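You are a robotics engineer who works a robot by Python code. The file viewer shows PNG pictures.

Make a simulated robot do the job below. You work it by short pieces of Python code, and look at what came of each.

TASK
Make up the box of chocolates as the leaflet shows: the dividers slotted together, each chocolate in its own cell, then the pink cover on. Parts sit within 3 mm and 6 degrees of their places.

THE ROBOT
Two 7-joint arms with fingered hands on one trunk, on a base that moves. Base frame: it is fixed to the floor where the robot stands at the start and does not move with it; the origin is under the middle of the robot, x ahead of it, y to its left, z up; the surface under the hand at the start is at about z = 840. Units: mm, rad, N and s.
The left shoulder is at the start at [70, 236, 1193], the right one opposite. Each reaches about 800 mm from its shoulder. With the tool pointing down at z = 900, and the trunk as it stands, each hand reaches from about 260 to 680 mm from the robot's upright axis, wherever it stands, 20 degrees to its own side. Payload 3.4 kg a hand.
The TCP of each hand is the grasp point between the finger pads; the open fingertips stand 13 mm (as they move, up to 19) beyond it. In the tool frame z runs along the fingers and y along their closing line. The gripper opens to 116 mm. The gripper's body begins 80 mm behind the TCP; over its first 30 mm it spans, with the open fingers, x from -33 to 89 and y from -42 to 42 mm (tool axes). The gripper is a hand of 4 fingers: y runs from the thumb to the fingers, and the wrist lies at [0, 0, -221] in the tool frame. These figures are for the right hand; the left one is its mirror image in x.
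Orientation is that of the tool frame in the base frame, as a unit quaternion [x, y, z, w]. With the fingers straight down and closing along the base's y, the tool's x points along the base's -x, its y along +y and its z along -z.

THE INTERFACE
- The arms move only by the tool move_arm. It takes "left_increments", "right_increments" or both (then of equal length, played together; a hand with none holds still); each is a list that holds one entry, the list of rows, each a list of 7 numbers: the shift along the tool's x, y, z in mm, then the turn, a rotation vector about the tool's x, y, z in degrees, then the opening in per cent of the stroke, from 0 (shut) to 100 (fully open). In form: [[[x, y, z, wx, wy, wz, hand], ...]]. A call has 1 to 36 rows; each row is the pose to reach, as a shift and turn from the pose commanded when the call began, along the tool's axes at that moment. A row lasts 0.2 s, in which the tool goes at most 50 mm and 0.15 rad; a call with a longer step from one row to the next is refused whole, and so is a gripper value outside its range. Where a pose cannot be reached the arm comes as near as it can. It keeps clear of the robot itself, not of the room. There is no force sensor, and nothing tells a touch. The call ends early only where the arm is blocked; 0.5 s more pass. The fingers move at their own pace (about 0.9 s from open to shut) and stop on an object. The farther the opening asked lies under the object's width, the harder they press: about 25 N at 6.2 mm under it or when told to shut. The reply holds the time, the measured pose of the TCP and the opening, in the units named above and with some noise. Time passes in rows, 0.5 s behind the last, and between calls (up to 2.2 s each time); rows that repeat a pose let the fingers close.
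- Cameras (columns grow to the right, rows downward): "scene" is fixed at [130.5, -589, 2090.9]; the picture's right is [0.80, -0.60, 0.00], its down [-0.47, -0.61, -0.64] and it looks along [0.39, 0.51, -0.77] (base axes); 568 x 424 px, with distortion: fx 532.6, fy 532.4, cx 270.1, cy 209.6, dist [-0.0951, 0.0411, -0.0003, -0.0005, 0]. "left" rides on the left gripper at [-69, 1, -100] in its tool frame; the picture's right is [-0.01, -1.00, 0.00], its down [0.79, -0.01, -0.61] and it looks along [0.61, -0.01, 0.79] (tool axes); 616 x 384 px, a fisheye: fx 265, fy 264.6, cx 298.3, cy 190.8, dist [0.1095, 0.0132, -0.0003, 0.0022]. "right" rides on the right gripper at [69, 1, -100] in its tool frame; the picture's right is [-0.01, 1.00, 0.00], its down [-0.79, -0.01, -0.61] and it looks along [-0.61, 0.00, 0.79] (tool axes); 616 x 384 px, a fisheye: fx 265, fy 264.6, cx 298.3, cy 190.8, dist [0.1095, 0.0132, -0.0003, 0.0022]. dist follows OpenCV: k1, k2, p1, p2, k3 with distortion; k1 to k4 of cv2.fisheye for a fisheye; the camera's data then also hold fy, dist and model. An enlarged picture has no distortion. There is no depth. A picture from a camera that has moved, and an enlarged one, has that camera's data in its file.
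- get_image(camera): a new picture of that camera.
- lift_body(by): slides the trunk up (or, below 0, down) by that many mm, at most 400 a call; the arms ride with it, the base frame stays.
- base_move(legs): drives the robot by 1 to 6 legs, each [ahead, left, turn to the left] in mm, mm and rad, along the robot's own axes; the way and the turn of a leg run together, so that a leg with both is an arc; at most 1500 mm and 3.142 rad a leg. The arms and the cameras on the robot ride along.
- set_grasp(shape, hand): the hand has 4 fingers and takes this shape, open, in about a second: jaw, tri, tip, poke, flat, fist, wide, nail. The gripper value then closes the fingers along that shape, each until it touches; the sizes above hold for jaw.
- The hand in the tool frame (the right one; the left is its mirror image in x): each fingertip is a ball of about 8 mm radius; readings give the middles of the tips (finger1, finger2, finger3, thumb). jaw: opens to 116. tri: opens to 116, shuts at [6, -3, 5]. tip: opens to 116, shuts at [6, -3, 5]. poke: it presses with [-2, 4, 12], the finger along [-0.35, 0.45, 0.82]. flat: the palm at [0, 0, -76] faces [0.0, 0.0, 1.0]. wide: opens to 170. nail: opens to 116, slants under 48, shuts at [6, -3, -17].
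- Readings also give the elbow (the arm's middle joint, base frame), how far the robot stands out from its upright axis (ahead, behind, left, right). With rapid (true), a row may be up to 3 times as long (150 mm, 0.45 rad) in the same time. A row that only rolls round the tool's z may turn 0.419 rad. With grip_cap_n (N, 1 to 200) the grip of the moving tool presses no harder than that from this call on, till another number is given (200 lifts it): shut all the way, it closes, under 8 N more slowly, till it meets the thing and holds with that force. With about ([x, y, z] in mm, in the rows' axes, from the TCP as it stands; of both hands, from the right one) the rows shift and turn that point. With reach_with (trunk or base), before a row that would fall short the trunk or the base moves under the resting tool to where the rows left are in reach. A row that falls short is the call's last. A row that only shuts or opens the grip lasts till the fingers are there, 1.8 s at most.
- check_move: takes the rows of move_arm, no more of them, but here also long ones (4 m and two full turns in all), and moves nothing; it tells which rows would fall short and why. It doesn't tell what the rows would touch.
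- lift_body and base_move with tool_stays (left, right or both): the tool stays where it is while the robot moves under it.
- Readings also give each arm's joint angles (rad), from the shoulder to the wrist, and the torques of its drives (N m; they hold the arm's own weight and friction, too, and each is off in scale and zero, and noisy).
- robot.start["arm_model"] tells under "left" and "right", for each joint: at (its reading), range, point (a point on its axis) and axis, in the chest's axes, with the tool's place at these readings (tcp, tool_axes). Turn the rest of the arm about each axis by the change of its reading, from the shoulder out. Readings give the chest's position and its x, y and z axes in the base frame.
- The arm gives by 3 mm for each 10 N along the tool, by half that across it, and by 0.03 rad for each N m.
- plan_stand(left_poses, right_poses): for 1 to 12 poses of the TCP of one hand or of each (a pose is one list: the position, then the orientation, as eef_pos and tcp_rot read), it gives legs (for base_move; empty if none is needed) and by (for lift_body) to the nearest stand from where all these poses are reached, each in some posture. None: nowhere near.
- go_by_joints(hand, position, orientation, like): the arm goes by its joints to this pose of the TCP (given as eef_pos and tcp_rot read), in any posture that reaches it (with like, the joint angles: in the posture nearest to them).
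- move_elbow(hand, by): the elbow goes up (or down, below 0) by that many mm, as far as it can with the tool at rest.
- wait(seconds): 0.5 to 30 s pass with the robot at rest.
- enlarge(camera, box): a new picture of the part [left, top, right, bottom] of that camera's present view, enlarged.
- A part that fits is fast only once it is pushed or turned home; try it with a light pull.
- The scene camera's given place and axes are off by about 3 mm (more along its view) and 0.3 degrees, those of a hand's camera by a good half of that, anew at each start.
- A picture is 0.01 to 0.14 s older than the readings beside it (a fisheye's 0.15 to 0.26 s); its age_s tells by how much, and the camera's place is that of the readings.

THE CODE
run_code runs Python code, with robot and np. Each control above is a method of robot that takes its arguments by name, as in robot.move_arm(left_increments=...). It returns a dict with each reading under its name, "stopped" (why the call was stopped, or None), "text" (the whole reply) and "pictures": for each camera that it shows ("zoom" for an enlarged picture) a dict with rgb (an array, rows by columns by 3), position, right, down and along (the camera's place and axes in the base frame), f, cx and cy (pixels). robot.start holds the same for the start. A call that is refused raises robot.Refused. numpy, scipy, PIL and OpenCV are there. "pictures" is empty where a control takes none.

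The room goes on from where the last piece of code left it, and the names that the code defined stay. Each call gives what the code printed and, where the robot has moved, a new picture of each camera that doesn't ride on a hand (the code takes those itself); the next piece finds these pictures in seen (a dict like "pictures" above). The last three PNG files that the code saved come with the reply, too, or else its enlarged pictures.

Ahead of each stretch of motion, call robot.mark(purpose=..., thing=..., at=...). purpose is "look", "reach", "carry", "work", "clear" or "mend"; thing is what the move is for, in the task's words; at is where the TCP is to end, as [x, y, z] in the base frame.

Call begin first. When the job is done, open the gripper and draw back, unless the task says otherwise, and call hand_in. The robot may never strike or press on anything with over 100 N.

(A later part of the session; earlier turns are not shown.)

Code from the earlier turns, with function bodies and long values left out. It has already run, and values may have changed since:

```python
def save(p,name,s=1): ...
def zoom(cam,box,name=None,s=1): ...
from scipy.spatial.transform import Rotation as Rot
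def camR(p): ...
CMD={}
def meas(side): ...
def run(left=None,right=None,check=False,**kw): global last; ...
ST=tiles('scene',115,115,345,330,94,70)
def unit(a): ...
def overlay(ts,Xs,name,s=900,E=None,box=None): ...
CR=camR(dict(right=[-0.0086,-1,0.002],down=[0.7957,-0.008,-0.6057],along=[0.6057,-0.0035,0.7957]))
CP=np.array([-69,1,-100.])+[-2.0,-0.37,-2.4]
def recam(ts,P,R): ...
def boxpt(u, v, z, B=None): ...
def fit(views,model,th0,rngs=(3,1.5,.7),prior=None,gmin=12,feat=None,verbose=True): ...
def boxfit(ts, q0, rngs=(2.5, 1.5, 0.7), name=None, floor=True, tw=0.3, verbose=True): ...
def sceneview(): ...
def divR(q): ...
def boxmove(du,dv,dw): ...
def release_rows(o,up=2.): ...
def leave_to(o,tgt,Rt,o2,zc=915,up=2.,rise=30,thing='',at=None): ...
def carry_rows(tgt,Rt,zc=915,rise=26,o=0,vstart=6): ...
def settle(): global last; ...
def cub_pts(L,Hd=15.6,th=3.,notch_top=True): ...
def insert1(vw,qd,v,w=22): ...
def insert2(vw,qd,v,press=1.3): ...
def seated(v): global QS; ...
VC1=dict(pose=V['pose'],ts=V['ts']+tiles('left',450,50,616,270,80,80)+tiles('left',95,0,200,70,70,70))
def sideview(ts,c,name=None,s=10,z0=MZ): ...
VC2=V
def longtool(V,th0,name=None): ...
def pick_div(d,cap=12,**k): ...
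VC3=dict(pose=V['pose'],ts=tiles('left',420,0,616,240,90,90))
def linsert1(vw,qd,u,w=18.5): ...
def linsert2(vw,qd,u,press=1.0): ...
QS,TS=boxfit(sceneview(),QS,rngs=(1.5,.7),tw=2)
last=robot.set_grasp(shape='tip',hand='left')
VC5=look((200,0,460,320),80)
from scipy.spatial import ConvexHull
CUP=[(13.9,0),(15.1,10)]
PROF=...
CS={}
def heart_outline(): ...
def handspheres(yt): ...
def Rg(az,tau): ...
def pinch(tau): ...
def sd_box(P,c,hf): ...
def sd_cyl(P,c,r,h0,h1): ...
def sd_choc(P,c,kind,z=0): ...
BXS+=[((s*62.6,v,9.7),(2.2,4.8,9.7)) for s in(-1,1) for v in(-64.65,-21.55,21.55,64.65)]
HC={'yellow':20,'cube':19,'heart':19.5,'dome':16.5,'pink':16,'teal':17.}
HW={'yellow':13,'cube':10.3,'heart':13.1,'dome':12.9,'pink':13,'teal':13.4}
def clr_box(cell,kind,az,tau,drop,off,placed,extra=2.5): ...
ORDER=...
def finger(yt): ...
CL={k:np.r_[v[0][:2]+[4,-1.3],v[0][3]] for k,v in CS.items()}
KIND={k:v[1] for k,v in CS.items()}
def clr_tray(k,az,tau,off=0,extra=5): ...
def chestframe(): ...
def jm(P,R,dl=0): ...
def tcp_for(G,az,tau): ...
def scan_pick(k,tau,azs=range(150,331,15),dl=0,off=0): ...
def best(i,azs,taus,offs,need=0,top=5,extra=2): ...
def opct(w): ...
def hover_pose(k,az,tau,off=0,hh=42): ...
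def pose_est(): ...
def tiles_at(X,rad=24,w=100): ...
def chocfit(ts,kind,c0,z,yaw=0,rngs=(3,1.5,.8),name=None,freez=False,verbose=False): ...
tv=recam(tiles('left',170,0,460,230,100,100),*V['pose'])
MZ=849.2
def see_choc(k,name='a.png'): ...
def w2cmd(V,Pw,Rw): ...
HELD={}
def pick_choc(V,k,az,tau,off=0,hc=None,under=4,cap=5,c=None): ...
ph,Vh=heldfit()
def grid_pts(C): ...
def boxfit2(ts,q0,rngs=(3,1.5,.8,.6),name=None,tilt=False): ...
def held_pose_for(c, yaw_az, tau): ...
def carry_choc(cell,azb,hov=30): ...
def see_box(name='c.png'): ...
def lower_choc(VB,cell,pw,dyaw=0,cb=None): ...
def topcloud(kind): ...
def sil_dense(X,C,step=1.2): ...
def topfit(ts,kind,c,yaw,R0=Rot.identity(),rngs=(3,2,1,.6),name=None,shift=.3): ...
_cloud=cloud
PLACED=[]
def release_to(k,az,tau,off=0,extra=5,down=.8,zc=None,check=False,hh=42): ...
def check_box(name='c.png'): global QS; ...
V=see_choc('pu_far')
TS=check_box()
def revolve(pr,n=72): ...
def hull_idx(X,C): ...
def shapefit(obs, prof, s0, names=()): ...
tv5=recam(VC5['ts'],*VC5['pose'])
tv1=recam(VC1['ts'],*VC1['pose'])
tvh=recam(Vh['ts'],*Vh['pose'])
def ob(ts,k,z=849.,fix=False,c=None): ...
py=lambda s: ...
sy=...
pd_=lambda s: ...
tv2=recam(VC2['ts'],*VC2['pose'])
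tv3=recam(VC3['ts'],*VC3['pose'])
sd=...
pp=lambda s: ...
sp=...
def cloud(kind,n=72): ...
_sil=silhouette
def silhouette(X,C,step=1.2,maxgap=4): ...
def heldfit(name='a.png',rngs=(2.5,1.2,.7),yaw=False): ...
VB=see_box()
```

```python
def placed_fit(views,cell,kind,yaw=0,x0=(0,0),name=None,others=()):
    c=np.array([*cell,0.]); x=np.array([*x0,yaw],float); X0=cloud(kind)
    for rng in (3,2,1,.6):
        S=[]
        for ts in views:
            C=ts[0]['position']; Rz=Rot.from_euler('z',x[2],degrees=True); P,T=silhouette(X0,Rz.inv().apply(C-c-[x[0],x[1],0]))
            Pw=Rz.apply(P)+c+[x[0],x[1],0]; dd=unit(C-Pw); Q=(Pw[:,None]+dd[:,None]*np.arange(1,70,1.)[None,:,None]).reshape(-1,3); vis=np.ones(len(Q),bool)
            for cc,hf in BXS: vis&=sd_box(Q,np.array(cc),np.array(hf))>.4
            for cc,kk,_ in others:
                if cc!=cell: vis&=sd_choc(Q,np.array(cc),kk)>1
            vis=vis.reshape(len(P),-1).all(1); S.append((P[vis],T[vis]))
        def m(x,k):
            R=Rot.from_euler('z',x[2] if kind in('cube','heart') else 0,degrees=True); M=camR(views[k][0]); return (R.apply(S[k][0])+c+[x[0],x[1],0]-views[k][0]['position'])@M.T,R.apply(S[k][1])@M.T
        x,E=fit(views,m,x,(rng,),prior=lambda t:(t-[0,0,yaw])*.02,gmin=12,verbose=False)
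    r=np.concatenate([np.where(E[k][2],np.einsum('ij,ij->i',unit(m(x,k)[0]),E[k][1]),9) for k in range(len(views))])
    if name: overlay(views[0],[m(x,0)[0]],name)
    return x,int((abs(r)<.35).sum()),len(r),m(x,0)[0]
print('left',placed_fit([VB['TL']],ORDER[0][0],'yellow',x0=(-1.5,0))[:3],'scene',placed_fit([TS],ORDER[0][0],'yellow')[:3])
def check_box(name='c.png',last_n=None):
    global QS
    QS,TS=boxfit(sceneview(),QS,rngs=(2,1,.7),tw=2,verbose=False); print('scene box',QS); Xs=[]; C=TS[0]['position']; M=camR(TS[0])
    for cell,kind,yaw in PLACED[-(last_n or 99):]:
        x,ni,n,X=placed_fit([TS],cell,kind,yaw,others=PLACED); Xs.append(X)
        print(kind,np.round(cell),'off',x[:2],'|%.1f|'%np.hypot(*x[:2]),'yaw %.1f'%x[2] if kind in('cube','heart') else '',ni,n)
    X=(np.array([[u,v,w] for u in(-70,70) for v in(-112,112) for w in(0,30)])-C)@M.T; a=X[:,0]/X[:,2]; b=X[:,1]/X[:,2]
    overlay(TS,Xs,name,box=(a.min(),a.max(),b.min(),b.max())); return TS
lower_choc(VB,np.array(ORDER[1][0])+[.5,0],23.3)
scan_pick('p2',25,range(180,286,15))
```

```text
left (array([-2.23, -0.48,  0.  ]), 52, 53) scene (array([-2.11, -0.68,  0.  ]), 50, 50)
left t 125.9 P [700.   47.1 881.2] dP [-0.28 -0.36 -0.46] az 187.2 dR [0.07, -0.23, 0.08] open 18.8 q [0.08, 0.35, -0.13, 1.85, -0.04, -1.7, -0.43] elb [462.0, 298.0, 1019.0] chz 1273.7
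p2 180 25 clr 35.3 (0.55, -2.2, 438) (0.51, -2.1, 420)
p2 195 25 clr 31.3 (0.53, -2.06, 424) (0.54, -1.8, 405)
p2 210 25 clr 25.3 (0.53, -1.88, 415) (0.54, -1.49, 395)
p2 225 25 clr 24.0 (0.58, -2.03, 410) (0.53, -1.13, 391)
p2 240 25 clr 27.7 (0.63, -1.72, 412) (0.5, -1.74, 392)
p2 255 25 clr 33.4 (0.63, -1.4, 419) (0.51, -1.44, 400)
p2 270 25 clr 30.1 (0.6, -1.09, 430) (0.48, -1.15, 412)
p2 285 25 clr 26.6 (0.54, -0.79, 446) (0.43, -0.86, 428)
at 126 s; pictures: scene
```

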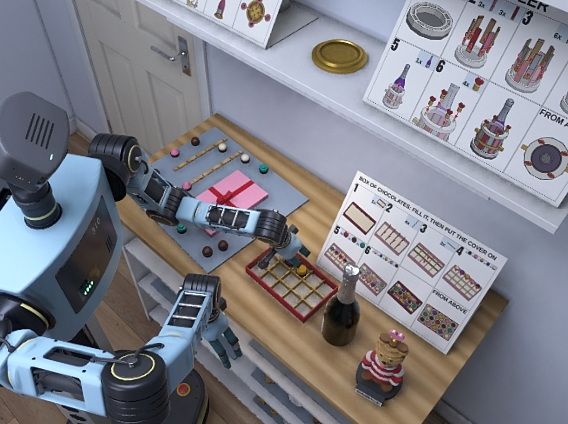

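```python
release_to('p2',215,25,down=0); PLACED.append((ORDER[1][0],'cube',0))
V=see_choc('p2'); TS=check_box()
```

```text
left t 130.8 P [661.  620.3 902.8] dP [-0.19 -0.43 -0.69] az 214.8 dR [0.05, -0.06, -0.17] open 35.9 q [-0.86, 0.16, 1.34, 1.83, 0.7, -1.26, -1.16] elb [292.0, 479.0, 1094.0] chz 1272.5
p2 fit [647.78 612.7  849.2   12.92] free z [647.42 612.41 849.7   12.92] 71 72 expected [648.71 612.    12.92]
scene box [645.76  -4.05 842.    -0.09   0.17   7.15]
yellow [43.  0.] off [-2.11 -0.69] |2.2|  50 50
cube [43. 43.] off [-1.5   0.36] |1.5| yaw 0.1 69 95
at 131 s; pictures: scene, a.png, c.png
```

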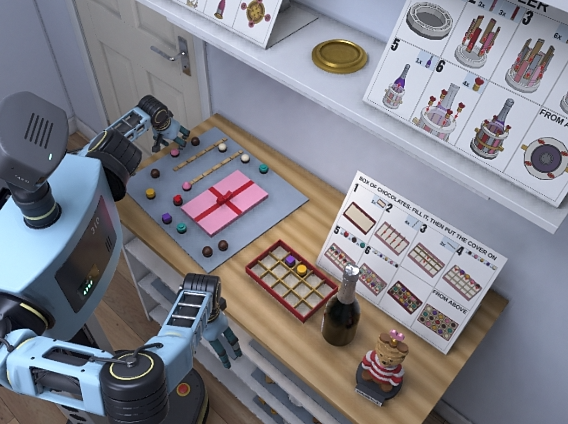

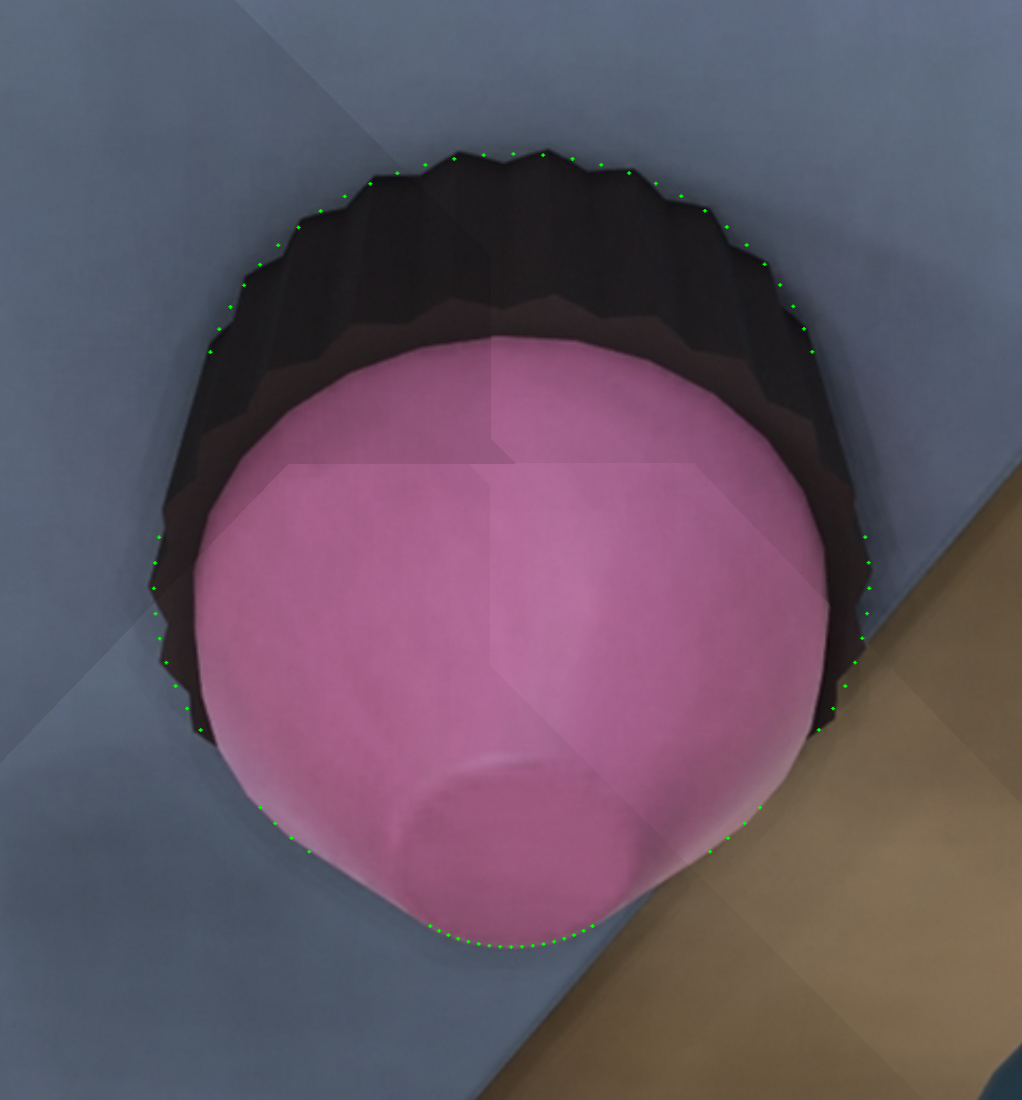

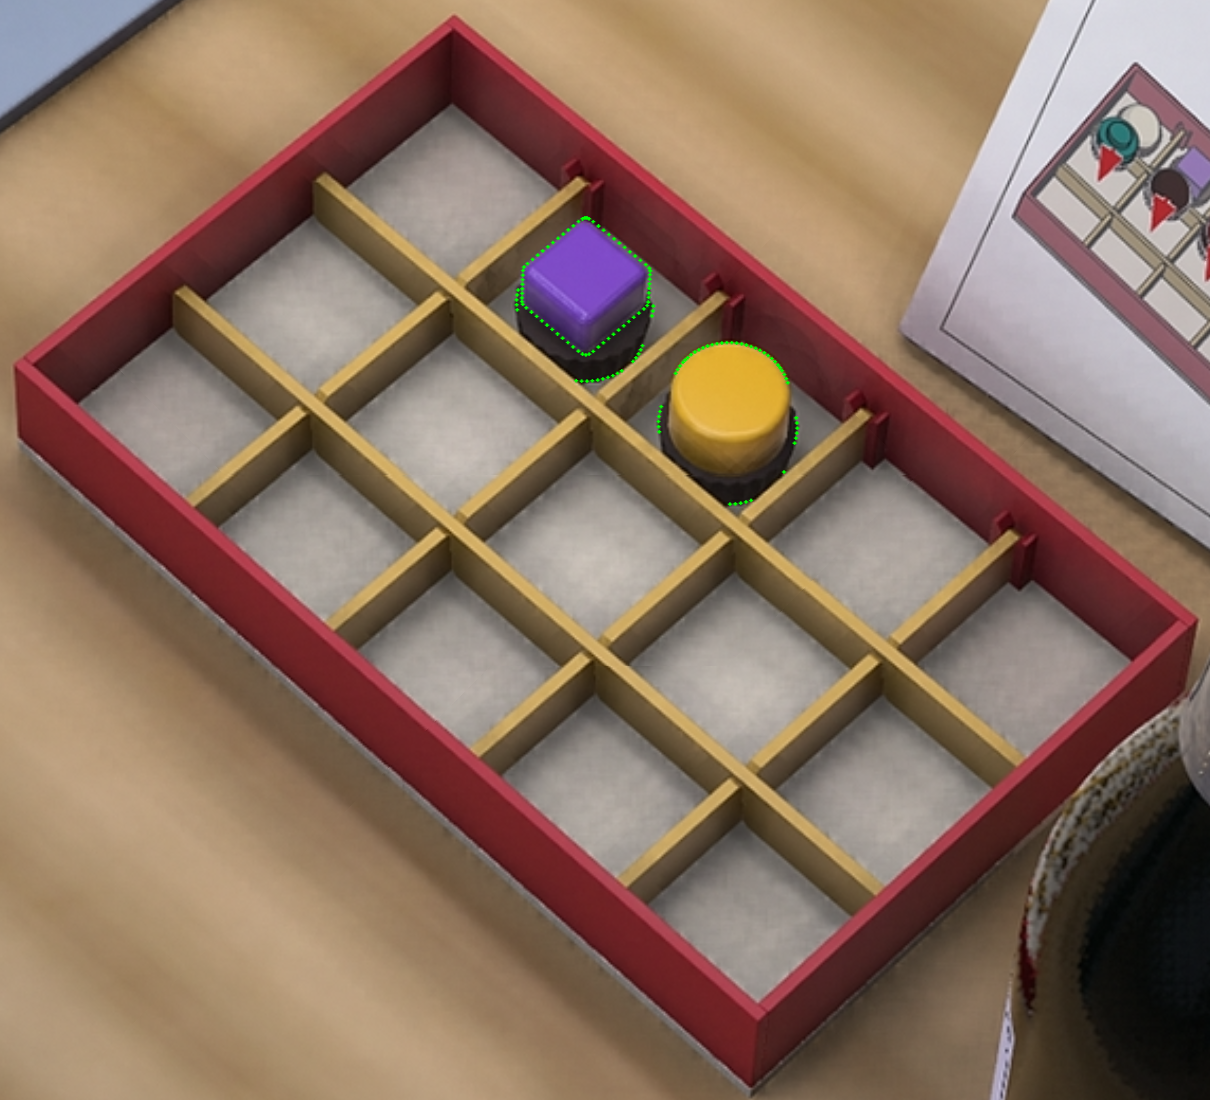

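```python
pick_choc(V,'p2',215,25,hc=16.5,cap=4); settle(); print(last['left_fingertips'],last['left_opening'])
ph,Vh=heldfit(); HELD['p']=ph[0]; print('pinch in chocolate frame',ph[1].inv().apply(pinch(25)-ph[0]))
```

```text
left t 133.8 P [660.9 621.7 880.1] dP [0.78 0.07 0.88] az 214.8 dR [0.24, 0.17, -0.28] open 20.6 q [-0.84, 0.15, 1.3, 1.78, 0.68, -1.2, -1.18] elb [291.0, 473.0, 1090.0] chz 1272.5
[[-19.4, 16.9, 4.4], [19.6, 14.4, 2.5], [19.5, -15.1, 3.4], [-18.2, -16.5, 3.5]]
[[-19.3, 17.0, 4.9], [19.0, 15.7, 3.2], [18.1, -17.9, 4.1], [-18.1, -18.0, 5.0]] 21.2
n 66 inl 63 med 0.027
in-hand shift [-0.6  -0.16  1.08  0.    0.  ] with pitch free [-0.37 -0.18  1.51 -1.33  0.  ]
pinch in chocolate frame [ 0.14 -0.12 17.73]
at 134 s; pictures: scene, a.png
```

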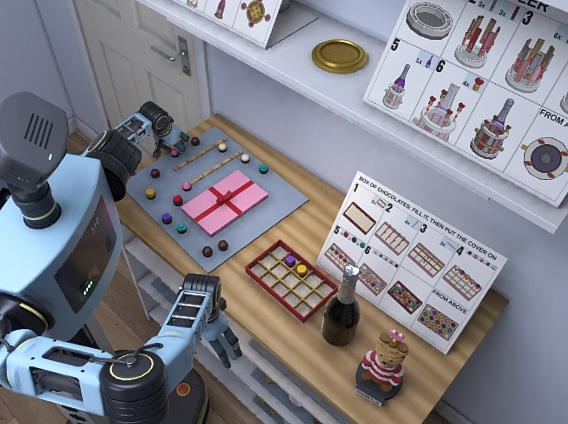

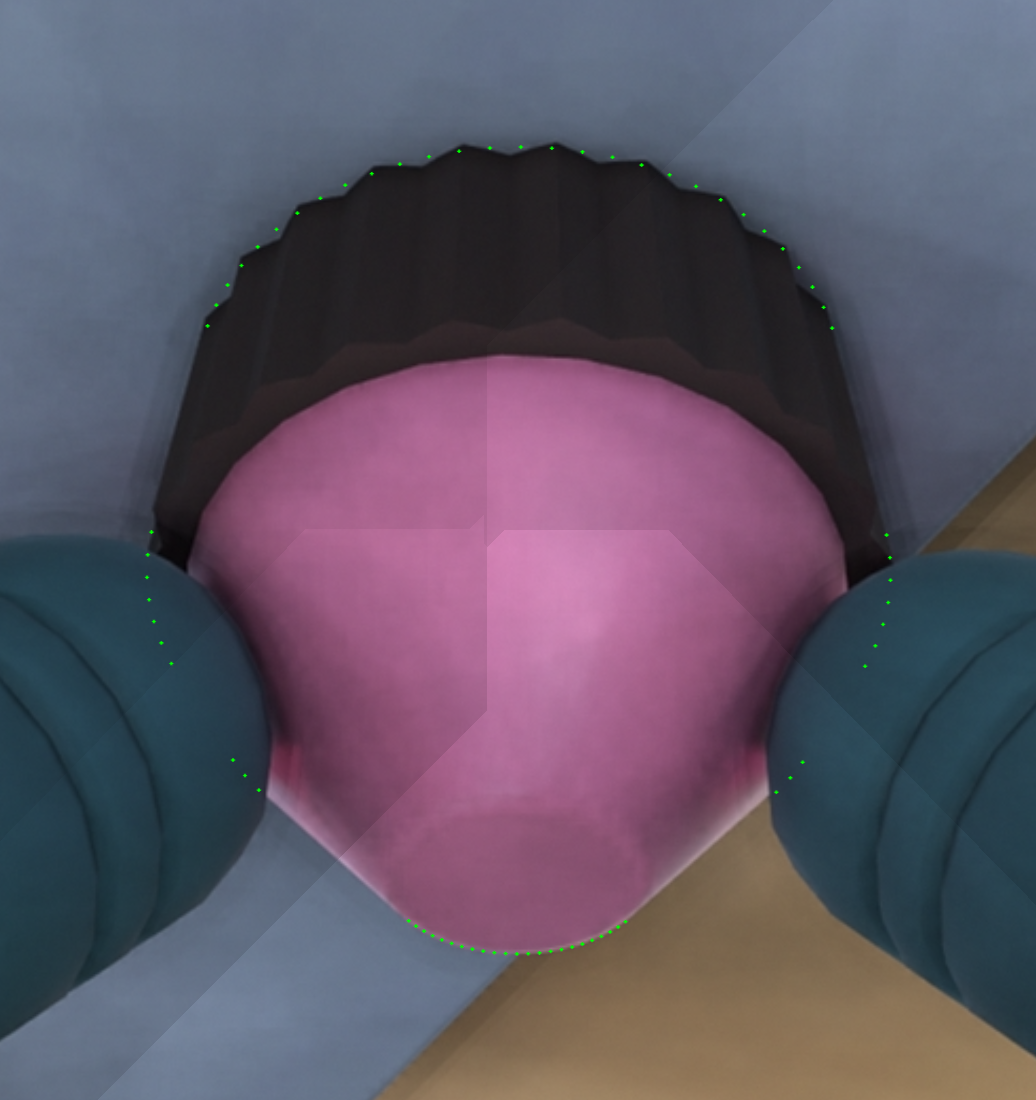

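```python
robot.mark(purpose='carry',thing='pink chocolate',at=boxpt(56,-40,880).tolist())
P,R=CMD['left']; run([(P+[0,0,2.5],R,HELD['o']),(P+[0,0,7],R,HELD['o'])]); settle(); print(last['left_fingertips'])
ph,Vh=heldfit(); print('pinch in chocolate frame',ph[1].inv().apply(pinch(25)-ph[0]))
HC['pink']=17.7
print(best(2,range(140,221,10),(25,),(0,),need=-.5,top=8))
```

```text
left t 135.3 P [660.6 621.3 885.4] dP [ 0.48 -0.33 -0.82] az 214.8 dR [0.28, 0.06, -0.29] open 21.9 q [-0.85, 0.15, 1.31, 1.79, 0.68, -1.21, -1.17] elb [292.0, 478.0, 1093.0] chz 1272.5
[[-18.3, 19.0, 3.5], [19.1, 19.4, 3.5], [19.0, -19.5, 5.3], [-18.0, -18.9, 5.1]]
n 56 inl 32 med 0.235
in-hand shift [ 8.1   0.26 18.64  0.    0.  ] with pitch free [ 9.12  0.13 21.94 -5.12  0.  ]
pinch in chocolate frame [-14.05  -5.59  31.2 ]
[(6.0, 0.2, 200, 25, 0), (7.0, 0.1, 150, 25, 0), (7.0, 0.1, 210, 25, 0), (8.0, -0.0, 160, 25, 0), (9.0, 0.1, 190, 25, 0), (10.0, 0.1, 170, 25, 0), (10.0, 0.4, 180, 25, 0), (14.0, 0.3, 140, 25, 0)]
at 136 s; pictures: scene, a.png
```

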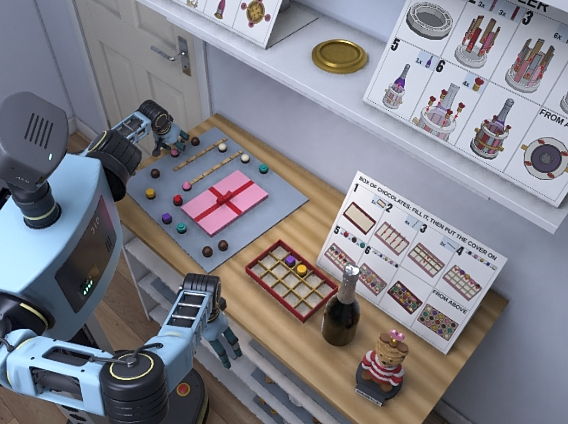

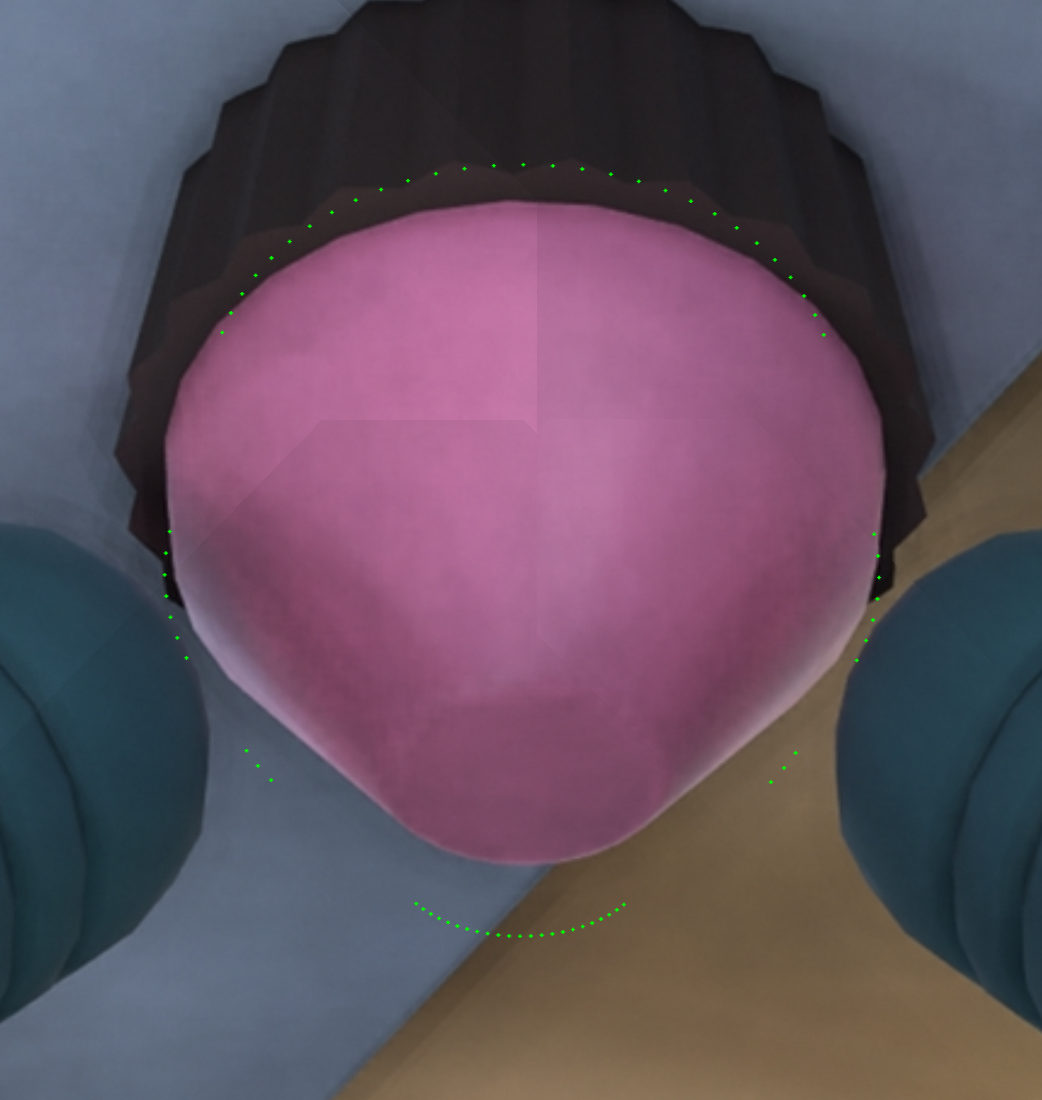

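```python
robot.mark(purpose='mend',thing='pink chocolate',at=(CMD['left'][0]-[0,0,8]).tolist())
Vp=tiles_at([*V['c'][:3]]); Vp['tv']=recam(Vp['ts'],*Vp['pose']); Vp['c'],ni,n=chocfit(Vp['tv'],'pink',V['c'][:2],V['c'][2],rngs=(2,1,.7),freez=True); print(Vp['c'],ni,n)
Pw,Rw=tcp_for(Vp['c'][:3]+[0,0,16],215,25); P,R=w2cmd(Vp,Pw,Rw); P0=CMD['left'][0]; print(P-P0)
o=opct(32); oc=opct(12)
run([(P0,R,o),(P0+(P-P0)*.6,R,o),(P,R,o),(P,R,o),(P,R,oc)],grip_cap_n=5); print(last['left_fingertips'])
HELD.update(p=Rw.inv().apply(Vp['c'][:3]-Pw),hc=16,o=oc); HC['pink']=16.5
ph,Vh=heldfit('b.png'); HELD['p']=ph[0]; print('pinch in chocolate frame',ph[1].inv().apply(pinch(25)-ph[0]))
robot.mark(purpose='carry',thing='pink chocolate',at=boxpt(56,-40,880).tolist())
P,R=CMD['left']; run([(P+[0,0,2.5],R,HELD['o']),(P+[0,0,7],R,HELD['o'])]); settle(); print(last['left_fingertips'])
ph,Vh=heldfit(); print('pinch in chocolate frame',ph[1].inv().apply(pinch(25)-ph[0]))
```

```text
[647.96 612.54 849.94   0.  ] 72 72
[ 0.05  0.04 -7.47]
left t 137.6 P [659.9 621.  880.2] dP [-0.27 -0.67  1.45] az 215.4 dR [0.06, -0.22, -0.05] open 15.9 q [-0.84, 0.15, 1.31, 1.78, 0.68, -1.2, -1.17] elb [289.0, 477.0, 1089.0] chz 1272.5
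[[-19.7, 16.8, 4.4], [19.1, 10.8, 1.6], [19.2, -11.7, 2.9], [-18.3, -14.9, 3.6]]
n 66 inl 62 med 0.039
in-hand shift [0.07 0.91 1.3  0.   0.  ] with pitch free [ 0.27  0.91  1.66 -1.18  0.  ]
pinch in chocolate frame [-0.9   0.61 17.15]
left t 138.6 P [661.  620.8 885.5] dP [ 0.83 -0.87 -0.25] az 215.4 dR [0.03, -0.11, -0.04] open 12.2 q [-0.84, 0.15, 1.32, 1.79, 0.68, -1.21, -1.17] elb [292.0, 473.0, 1091.0] chz 1272.5
[[-19.4, 11.0, 3.1], [19.0, 9.3, 4.0], [18.8, -12.6, 3.8], [-17.6, -11.2, 3.7]]
n 64 inl 64 med 0.028
in-hand shift [ 1.97 -0.69  7.8   0.    0.  ] with pitch free [ 1.99 -0.69  7.84 -0.13  0.  ]
pinch in chocolate frame [-5.36 -1.94 23.38]
at 139 s; pictures: scene, b.png, a.png
```

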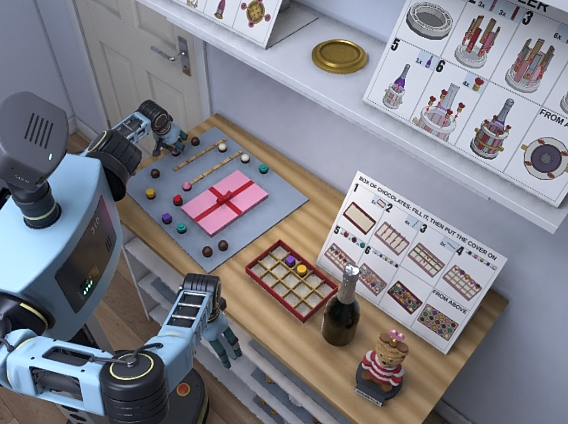

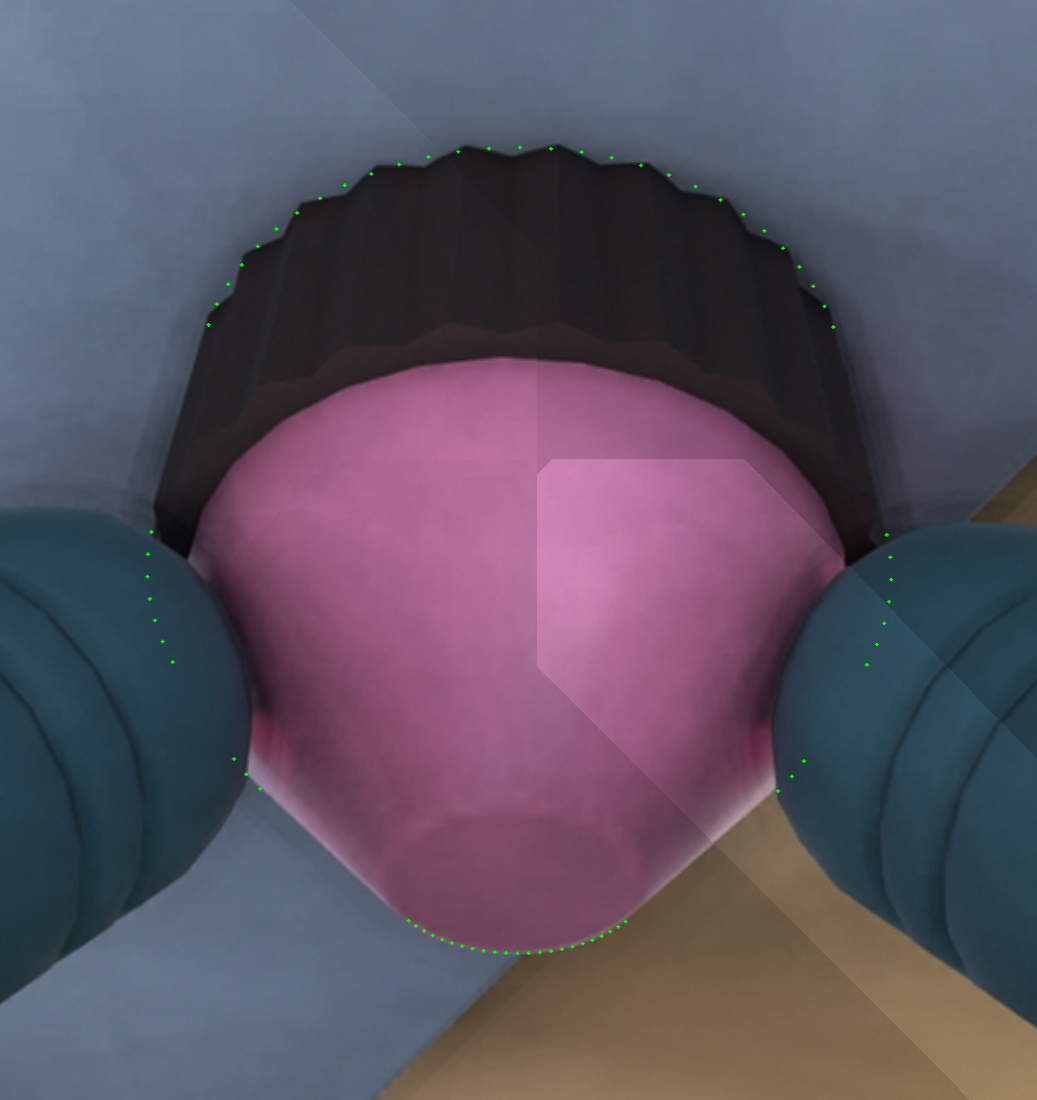

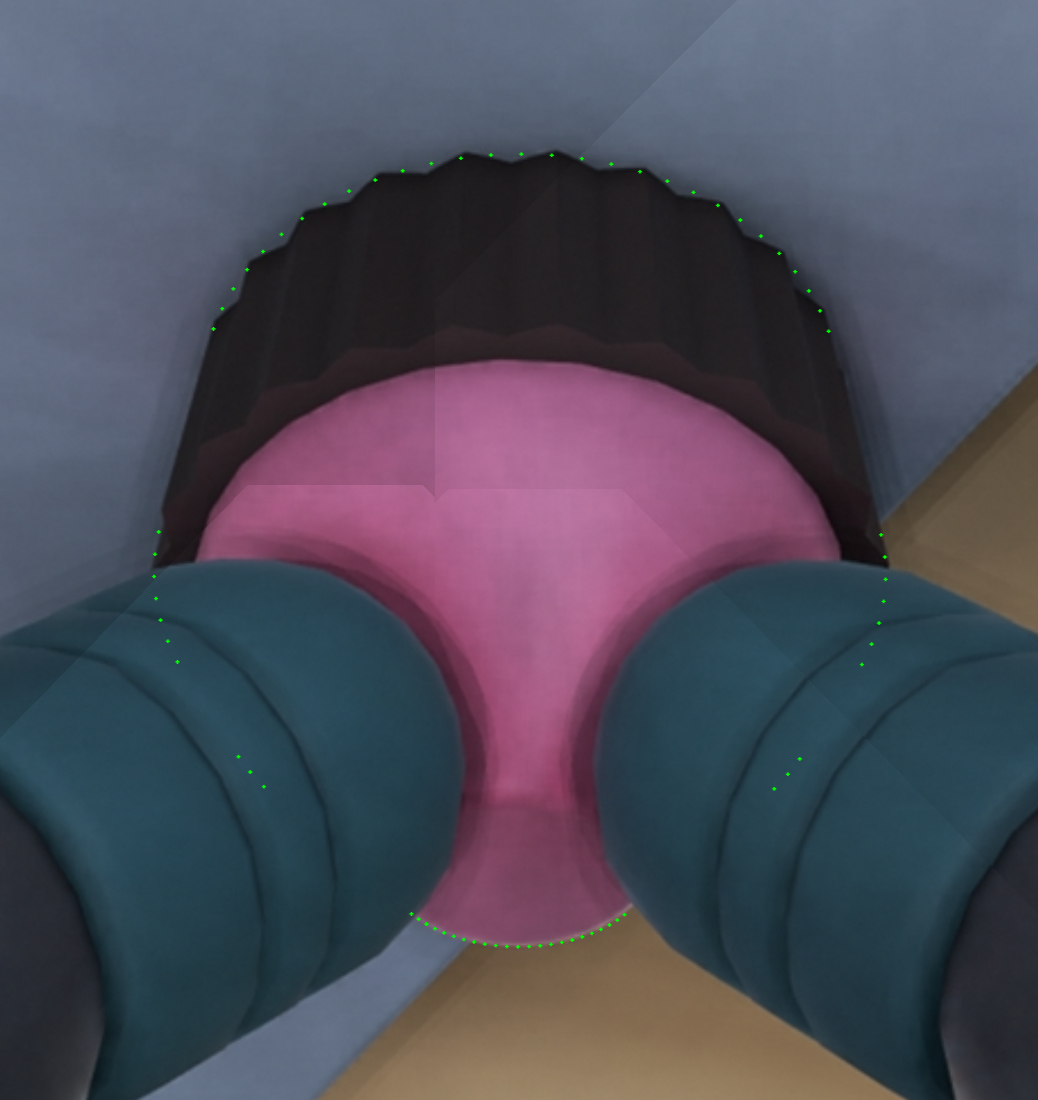

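```python
Pm,Rm=meas('left'); c=np.r_[Pm+Rm.apply(ph[0]),0]; print(c); Vp=dict(pose=(Pm,Rm))
Pw,Rw=tcp_for(c[:3]+[0,0,10.2],215,25); P,R=w2cmd(Vp,Pw,Rw); P0=CMD['left'][0]; print(P-P0)
robot.mark(purpose='mend',thing='pink chocolate',at=P.tolist())
o=opct(41); oc=opct(22); A=P.copy(); A[2]=P0[2]-3
run([(P0,R,o),(A,R,o),(A+(P-A)*.6,R,o),(P,R,o),(P,R,o),(P,R,oc)],grip_cap_n=5); print(last['left_fingertips'])
HELD.update(p=Rw.inv().apply(c[:3]-Pw),hc=10.2,o=oc); HC['pink']=10.3; HW['pink']=15.1
ph,Vh=heldfit('b.png'); HELD['p']=ph[0]; print('pinch in chocolate frame',ph[1].inv().apply(pinch(25)-ph[0]))
robot.mark(purpose='carry',thing='pink chocolate',at=boxpt(56,-40,880).tolist())
P,R=CMD['left']; run([(P+[0,0,2.5],R,HELD['o']),(P+[0,0,7],R,HELD['o'])]); settle(); print(last['left_fingertips'])
ph,Vh=heldfit(); print('pinch in chocolate frame',ph[1].inv().apply(pinch(25)-ph[0]))
def best(i,azs,taus,offs,need=0,top=5,extra=2):
    cell,kind=ORDER[i]; res=[]
    for az in azs:
        for tau in taus:
            for off in offs:
                for drop in np.arange(0,26,1.):
                    c=clr_box(cell,kind,az,tau,drop,off,ORDER[:i],extra)
                    if c>=need: res.append((float(drop),round(float(-c),1),az,tau,off)); break
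    res.sort(); return res[:top]
print(best(2,range(140,221,5),(25,),(0,),need=-.5,top=10,extra=1.5))
```

```text
[653.51 614.98 849.71   0.  ]
[  4.94   2.91 -13.22]
left t 141.5 P [665.4 624.3 874.1] dP [ 0.3  -0.28  1.57] az 214.7 dR [0.06, -0.03, -0.35] open 23.9 q [-0.83, 0.17, 1.29, 1.74, 0.67, -1.18, -1.18] elb [298.0, 476.0, 1087.0] chz 1272.5
[[-19.0, 21.3, 3.6], [19.2, 14.3, 3.1], [19.3, -14.0, 2.8], [-17.8, -19.8, 3.8]]
n 69 inl 65 med 0.024
in-hand shift [-0.24  0.6   0.5   0.    0.  ] with pitch free [-0.17  0.62  0.74 -1.26  0.  ]
pinch in chocolate frame [-0.22  0.55 10.76]
left t 142.5 P [665.7 622.7 880.4] dP [ 0.6  -1.88  0.87] az 214.7 dR [0.06, -0.03, -0.35] open 18.8 q [-0.84, 0.17, 1.3, 1.75, 0.68, -1.2, -1.18] elb [297.0, 478.0, 1090.0] chz 1272.5
[[-19.4, 16.8, 3.9], [19.2, 14.8, 3.8], [18.4, -15.6, 3.9], [-18.7, -15.8, 5.1]]
n 62 inl 36 med 0.208
in-hand shift [-3.41 -0.5  -4.56  0.    0.  ] with pitch free [-4.24 -0.24 -7.01  7.29  0.  ]
pinch in chocolate frame [4.61 1.98 8.07]
[(14.0, -0.4, 205, 25, 0), (14.0, -0.3, 200, 25, 0), (14.0, 0.4, 155, 25, 0), (16.0, 0.3, 160, 25, 0), (17.0, 0.0, 150, 25, 0), (17.0, 0.0, 210, 25, 0), (17.0, 0.2, 195, 25, 0), (18.0, -0.0, 165, 25, 0), (18.0, 0.5, 145, 25, 0), (18.0, 0.5, 215, 25, 0)]
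at 143 s; pictures: scene, b.png, a.png
```

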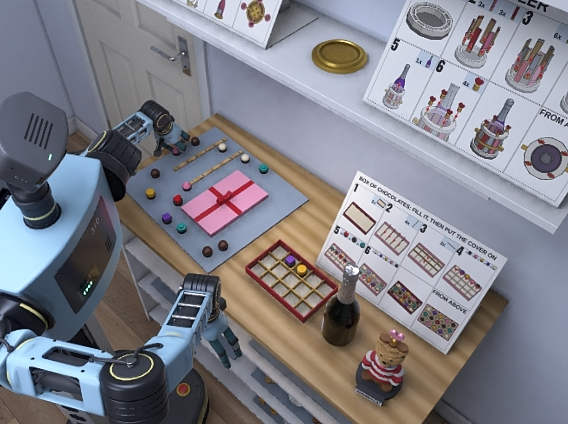

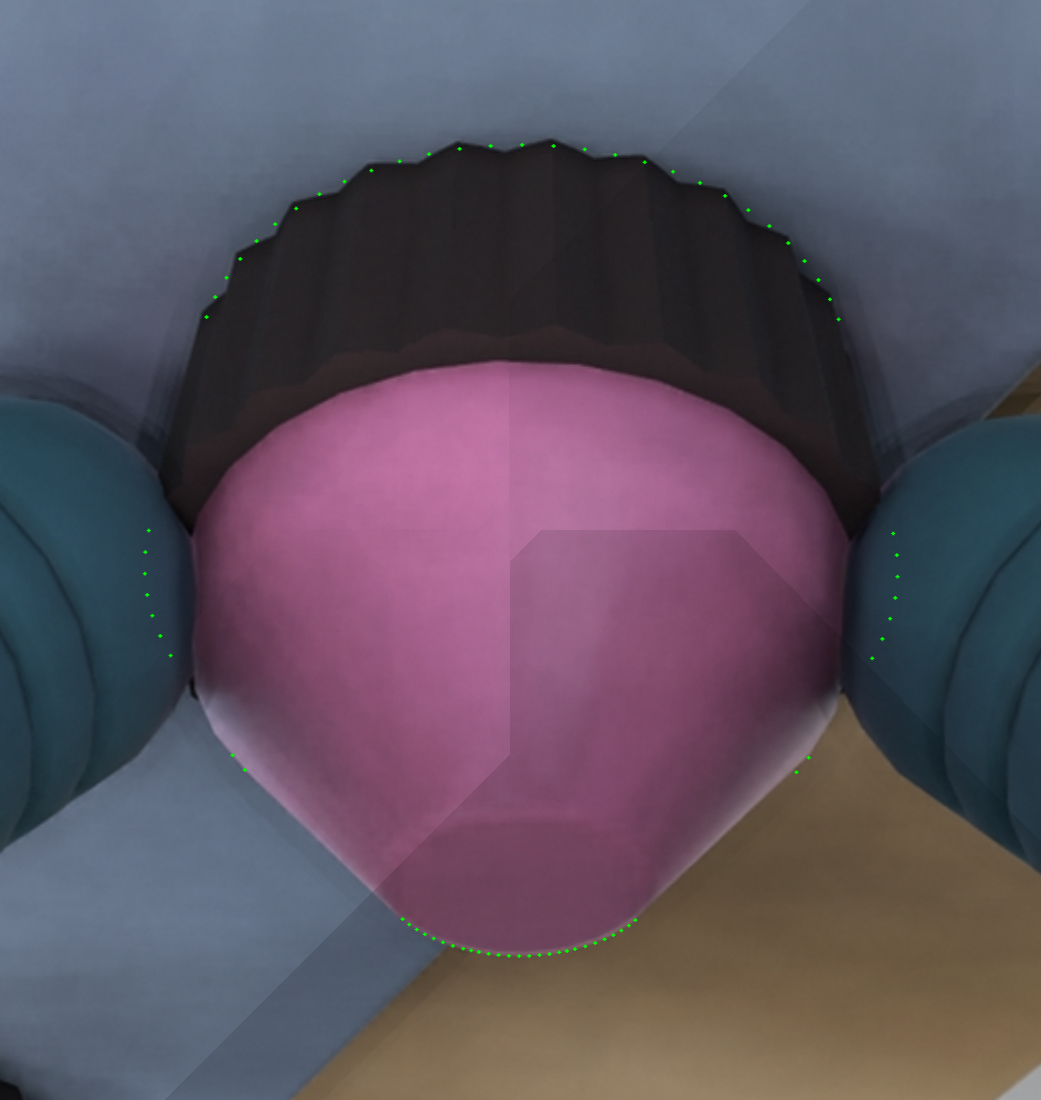

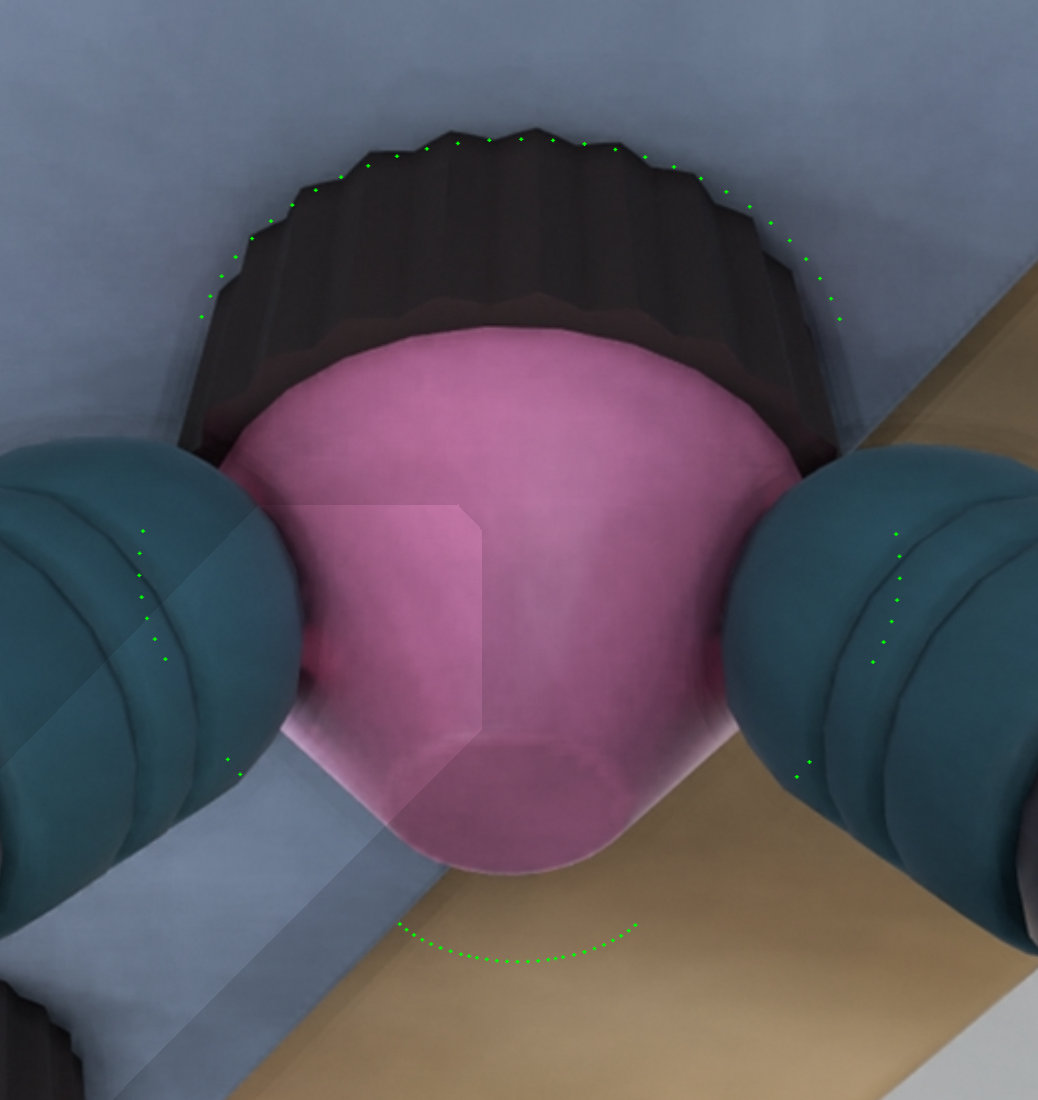

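```python
import inspect
p=robot.get_image(camera='left')['pictures']['left']
save(p,'a.png',2)
z=zoom('left',[220,90,380,250],'b.png')
```

```text
at 143 s; pictures: a.png, b.png
```

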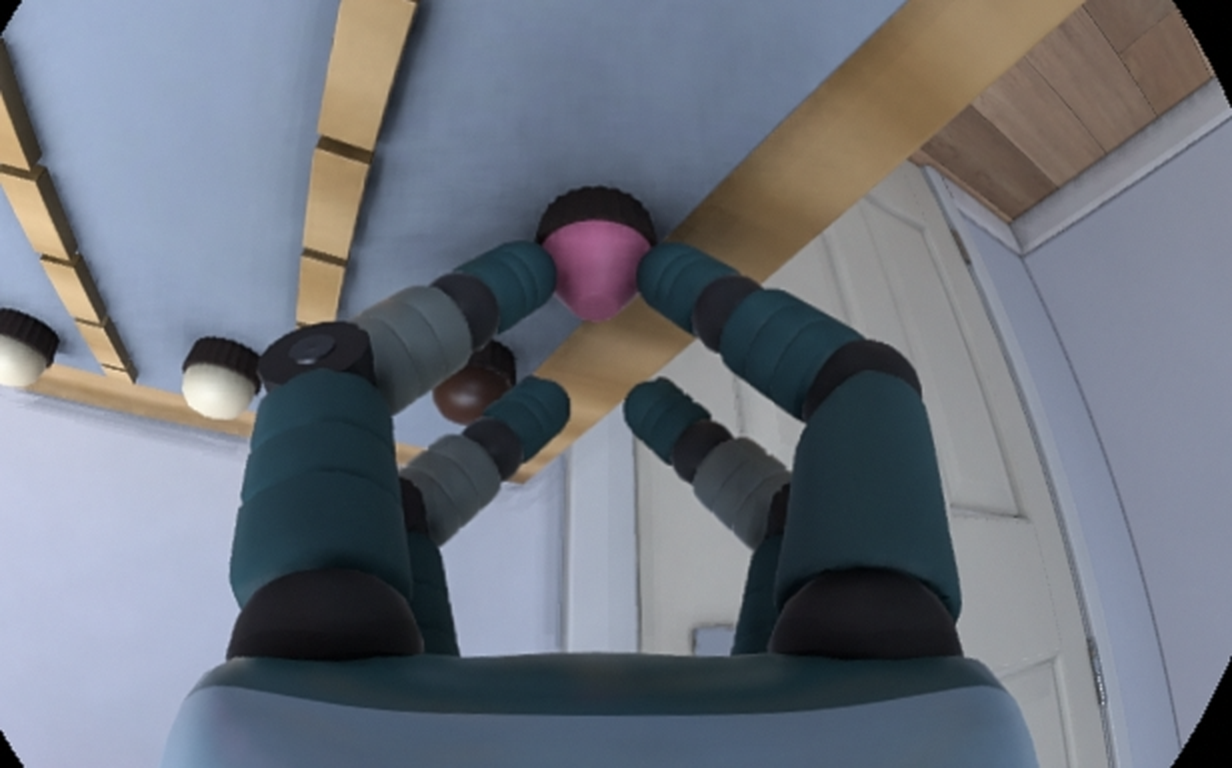

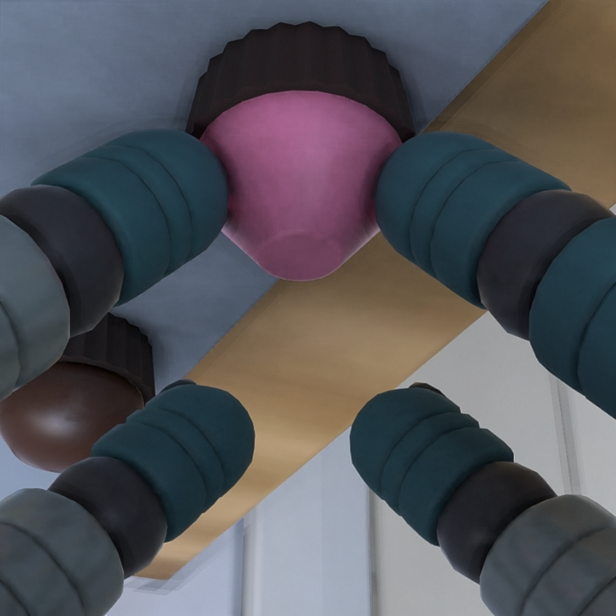

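```python
V=tiles_at(np.array([653.5,615,MZ+12]))
ts=recam(V['ts'],*V['pose']) if False else V['ts']
print(V.keys())
```

```text
dict_keys(['pose', 'p', 'ts'])
at 143 s; pictures: 1110_zoom.png, 1111_zoom.png, 1112_zoom.png
```

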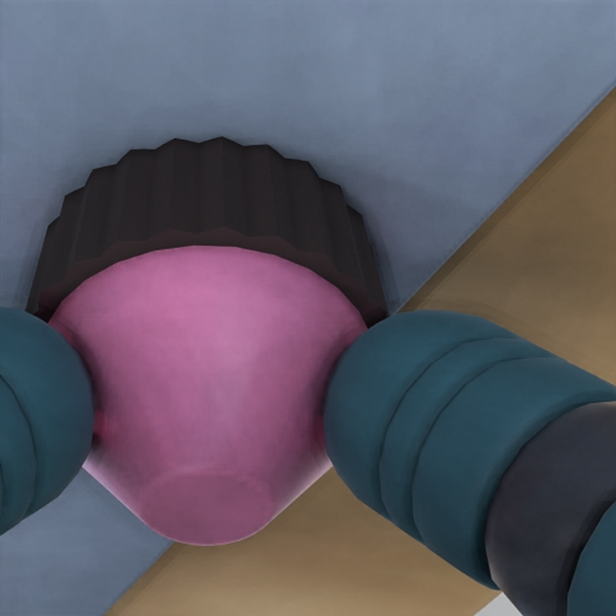

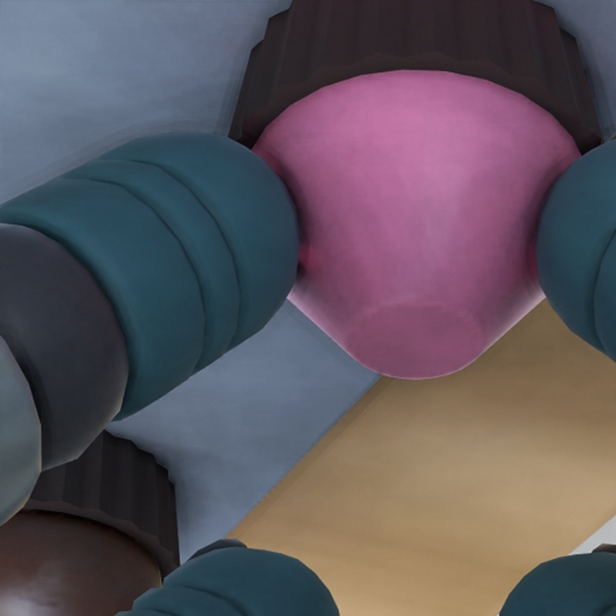

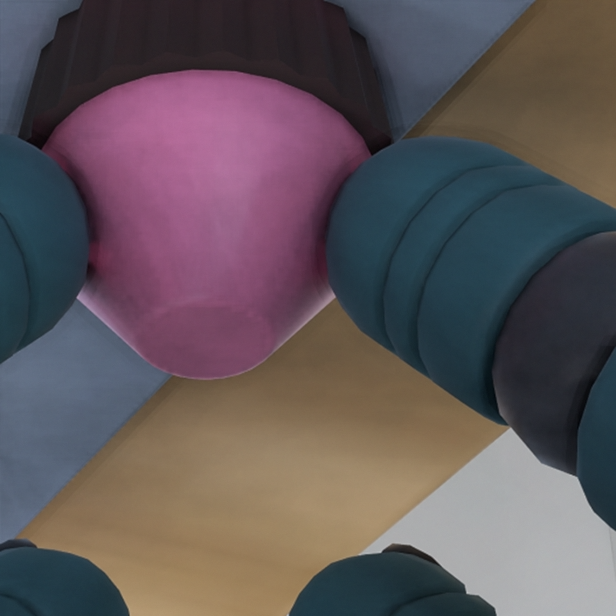

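```python
tv=recam(V['ts'],*V['pose'])
for c0 in [(653.5,615),(655,617),(651,613)]:
    th,ni,n=chocfit(tv,'pink',c0,MZ,0,rngs=(4,2,1,.7)); thz,ni2,n2=chocfit(tv,'pink',th[:2],MZ,0,rngs=(1.5,1,.7),freez=True,name='a.png')
    print(th,ni,n,thz,ni2,n2)
P,R=meas('left'); print('pinch',P+R.apply(pinch(25)), [P+R.apply(t) for t in last['left_fingertips']])
print(robot.start['text'][:3000])
```

```text
[656.88 616.54 849.2    0.  ] 55 72 [655.54 615.57 850.78   0.  ] 55 72
[656.89 616.53 849.2    0.  ] 55 72 [655.54 615.57 850.78   0.  ] 55 72
[656.89 616.53 849.2    0.  ] 55 72 [655.54 615.57 850.78   0.  ] 55 72
pinch [652.94 614.33 868.25] [array([661.93, 600.12, 868.78]), array([689.57, 621.65, 885.09]), array([671.7 , 646.26, 884.72]), array([644.3 , 627.57, 868.04])]
time: 0.0
left_eef_pos: [327.6, 375.7, 1076.7]
left_tcp_rot: [0.001, 1.0, 0.001, 0.0]
left_opening: 116.0
left_shape: jaw
left_fingertips: [[-18.4, 65.2, 5.4], [18.5, 65.3, 5.5], [19.3, -65.4, 4.5], [-19.1, -66.2, 5.9]]
left_joint angles: [-0.223, 1.419, 0.674, 2.224, 1.728, -2.016, 2.189]
left_joint torques: [3.96, 8.3, 4.18, -0.99, 0.14, -0.06, 0.06]
left_elbow: [85.2, 509.5, 1164.4]
right_eef_pos: [531.1, 11.9, 1177.0]
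right_tcp_rot: [-0.001, 1.0, -0.002, -0.001]
right_opening: 115.9
right_shape: jaw
right_fingertips: [[19.1, 65.6, 5.1], [-18.5, 65.8, 5.3], [-18.9, -66.0, 4.2], [18.8, -66.2, 4.6]]
right_joint angles: [2.115, -0.087, -1.862, 0.731, -0.965, 1.761, 2.367]
right_joint torques: [13.32, 2.51, 2.85, -2.69, -0.07, 0.01, 0.0]
right_elbow: [304.5, -186.5, 1330.0]
trunk travel left (down, up): [-700.0, 240.0]
robot x, y, heading: [0.8, -3.0, 0.0]
stands out: [582.0, 263.0, 579.0, 291.0]
chest position: [2.8, 2.4, 1191.4]
chest axes: [[1.0, 0.0, -0.0024], [0.0, 1.0, -0.0017], [0.0024, 0.0017, 1.0]]
at 143 s; pictures: a.png
```

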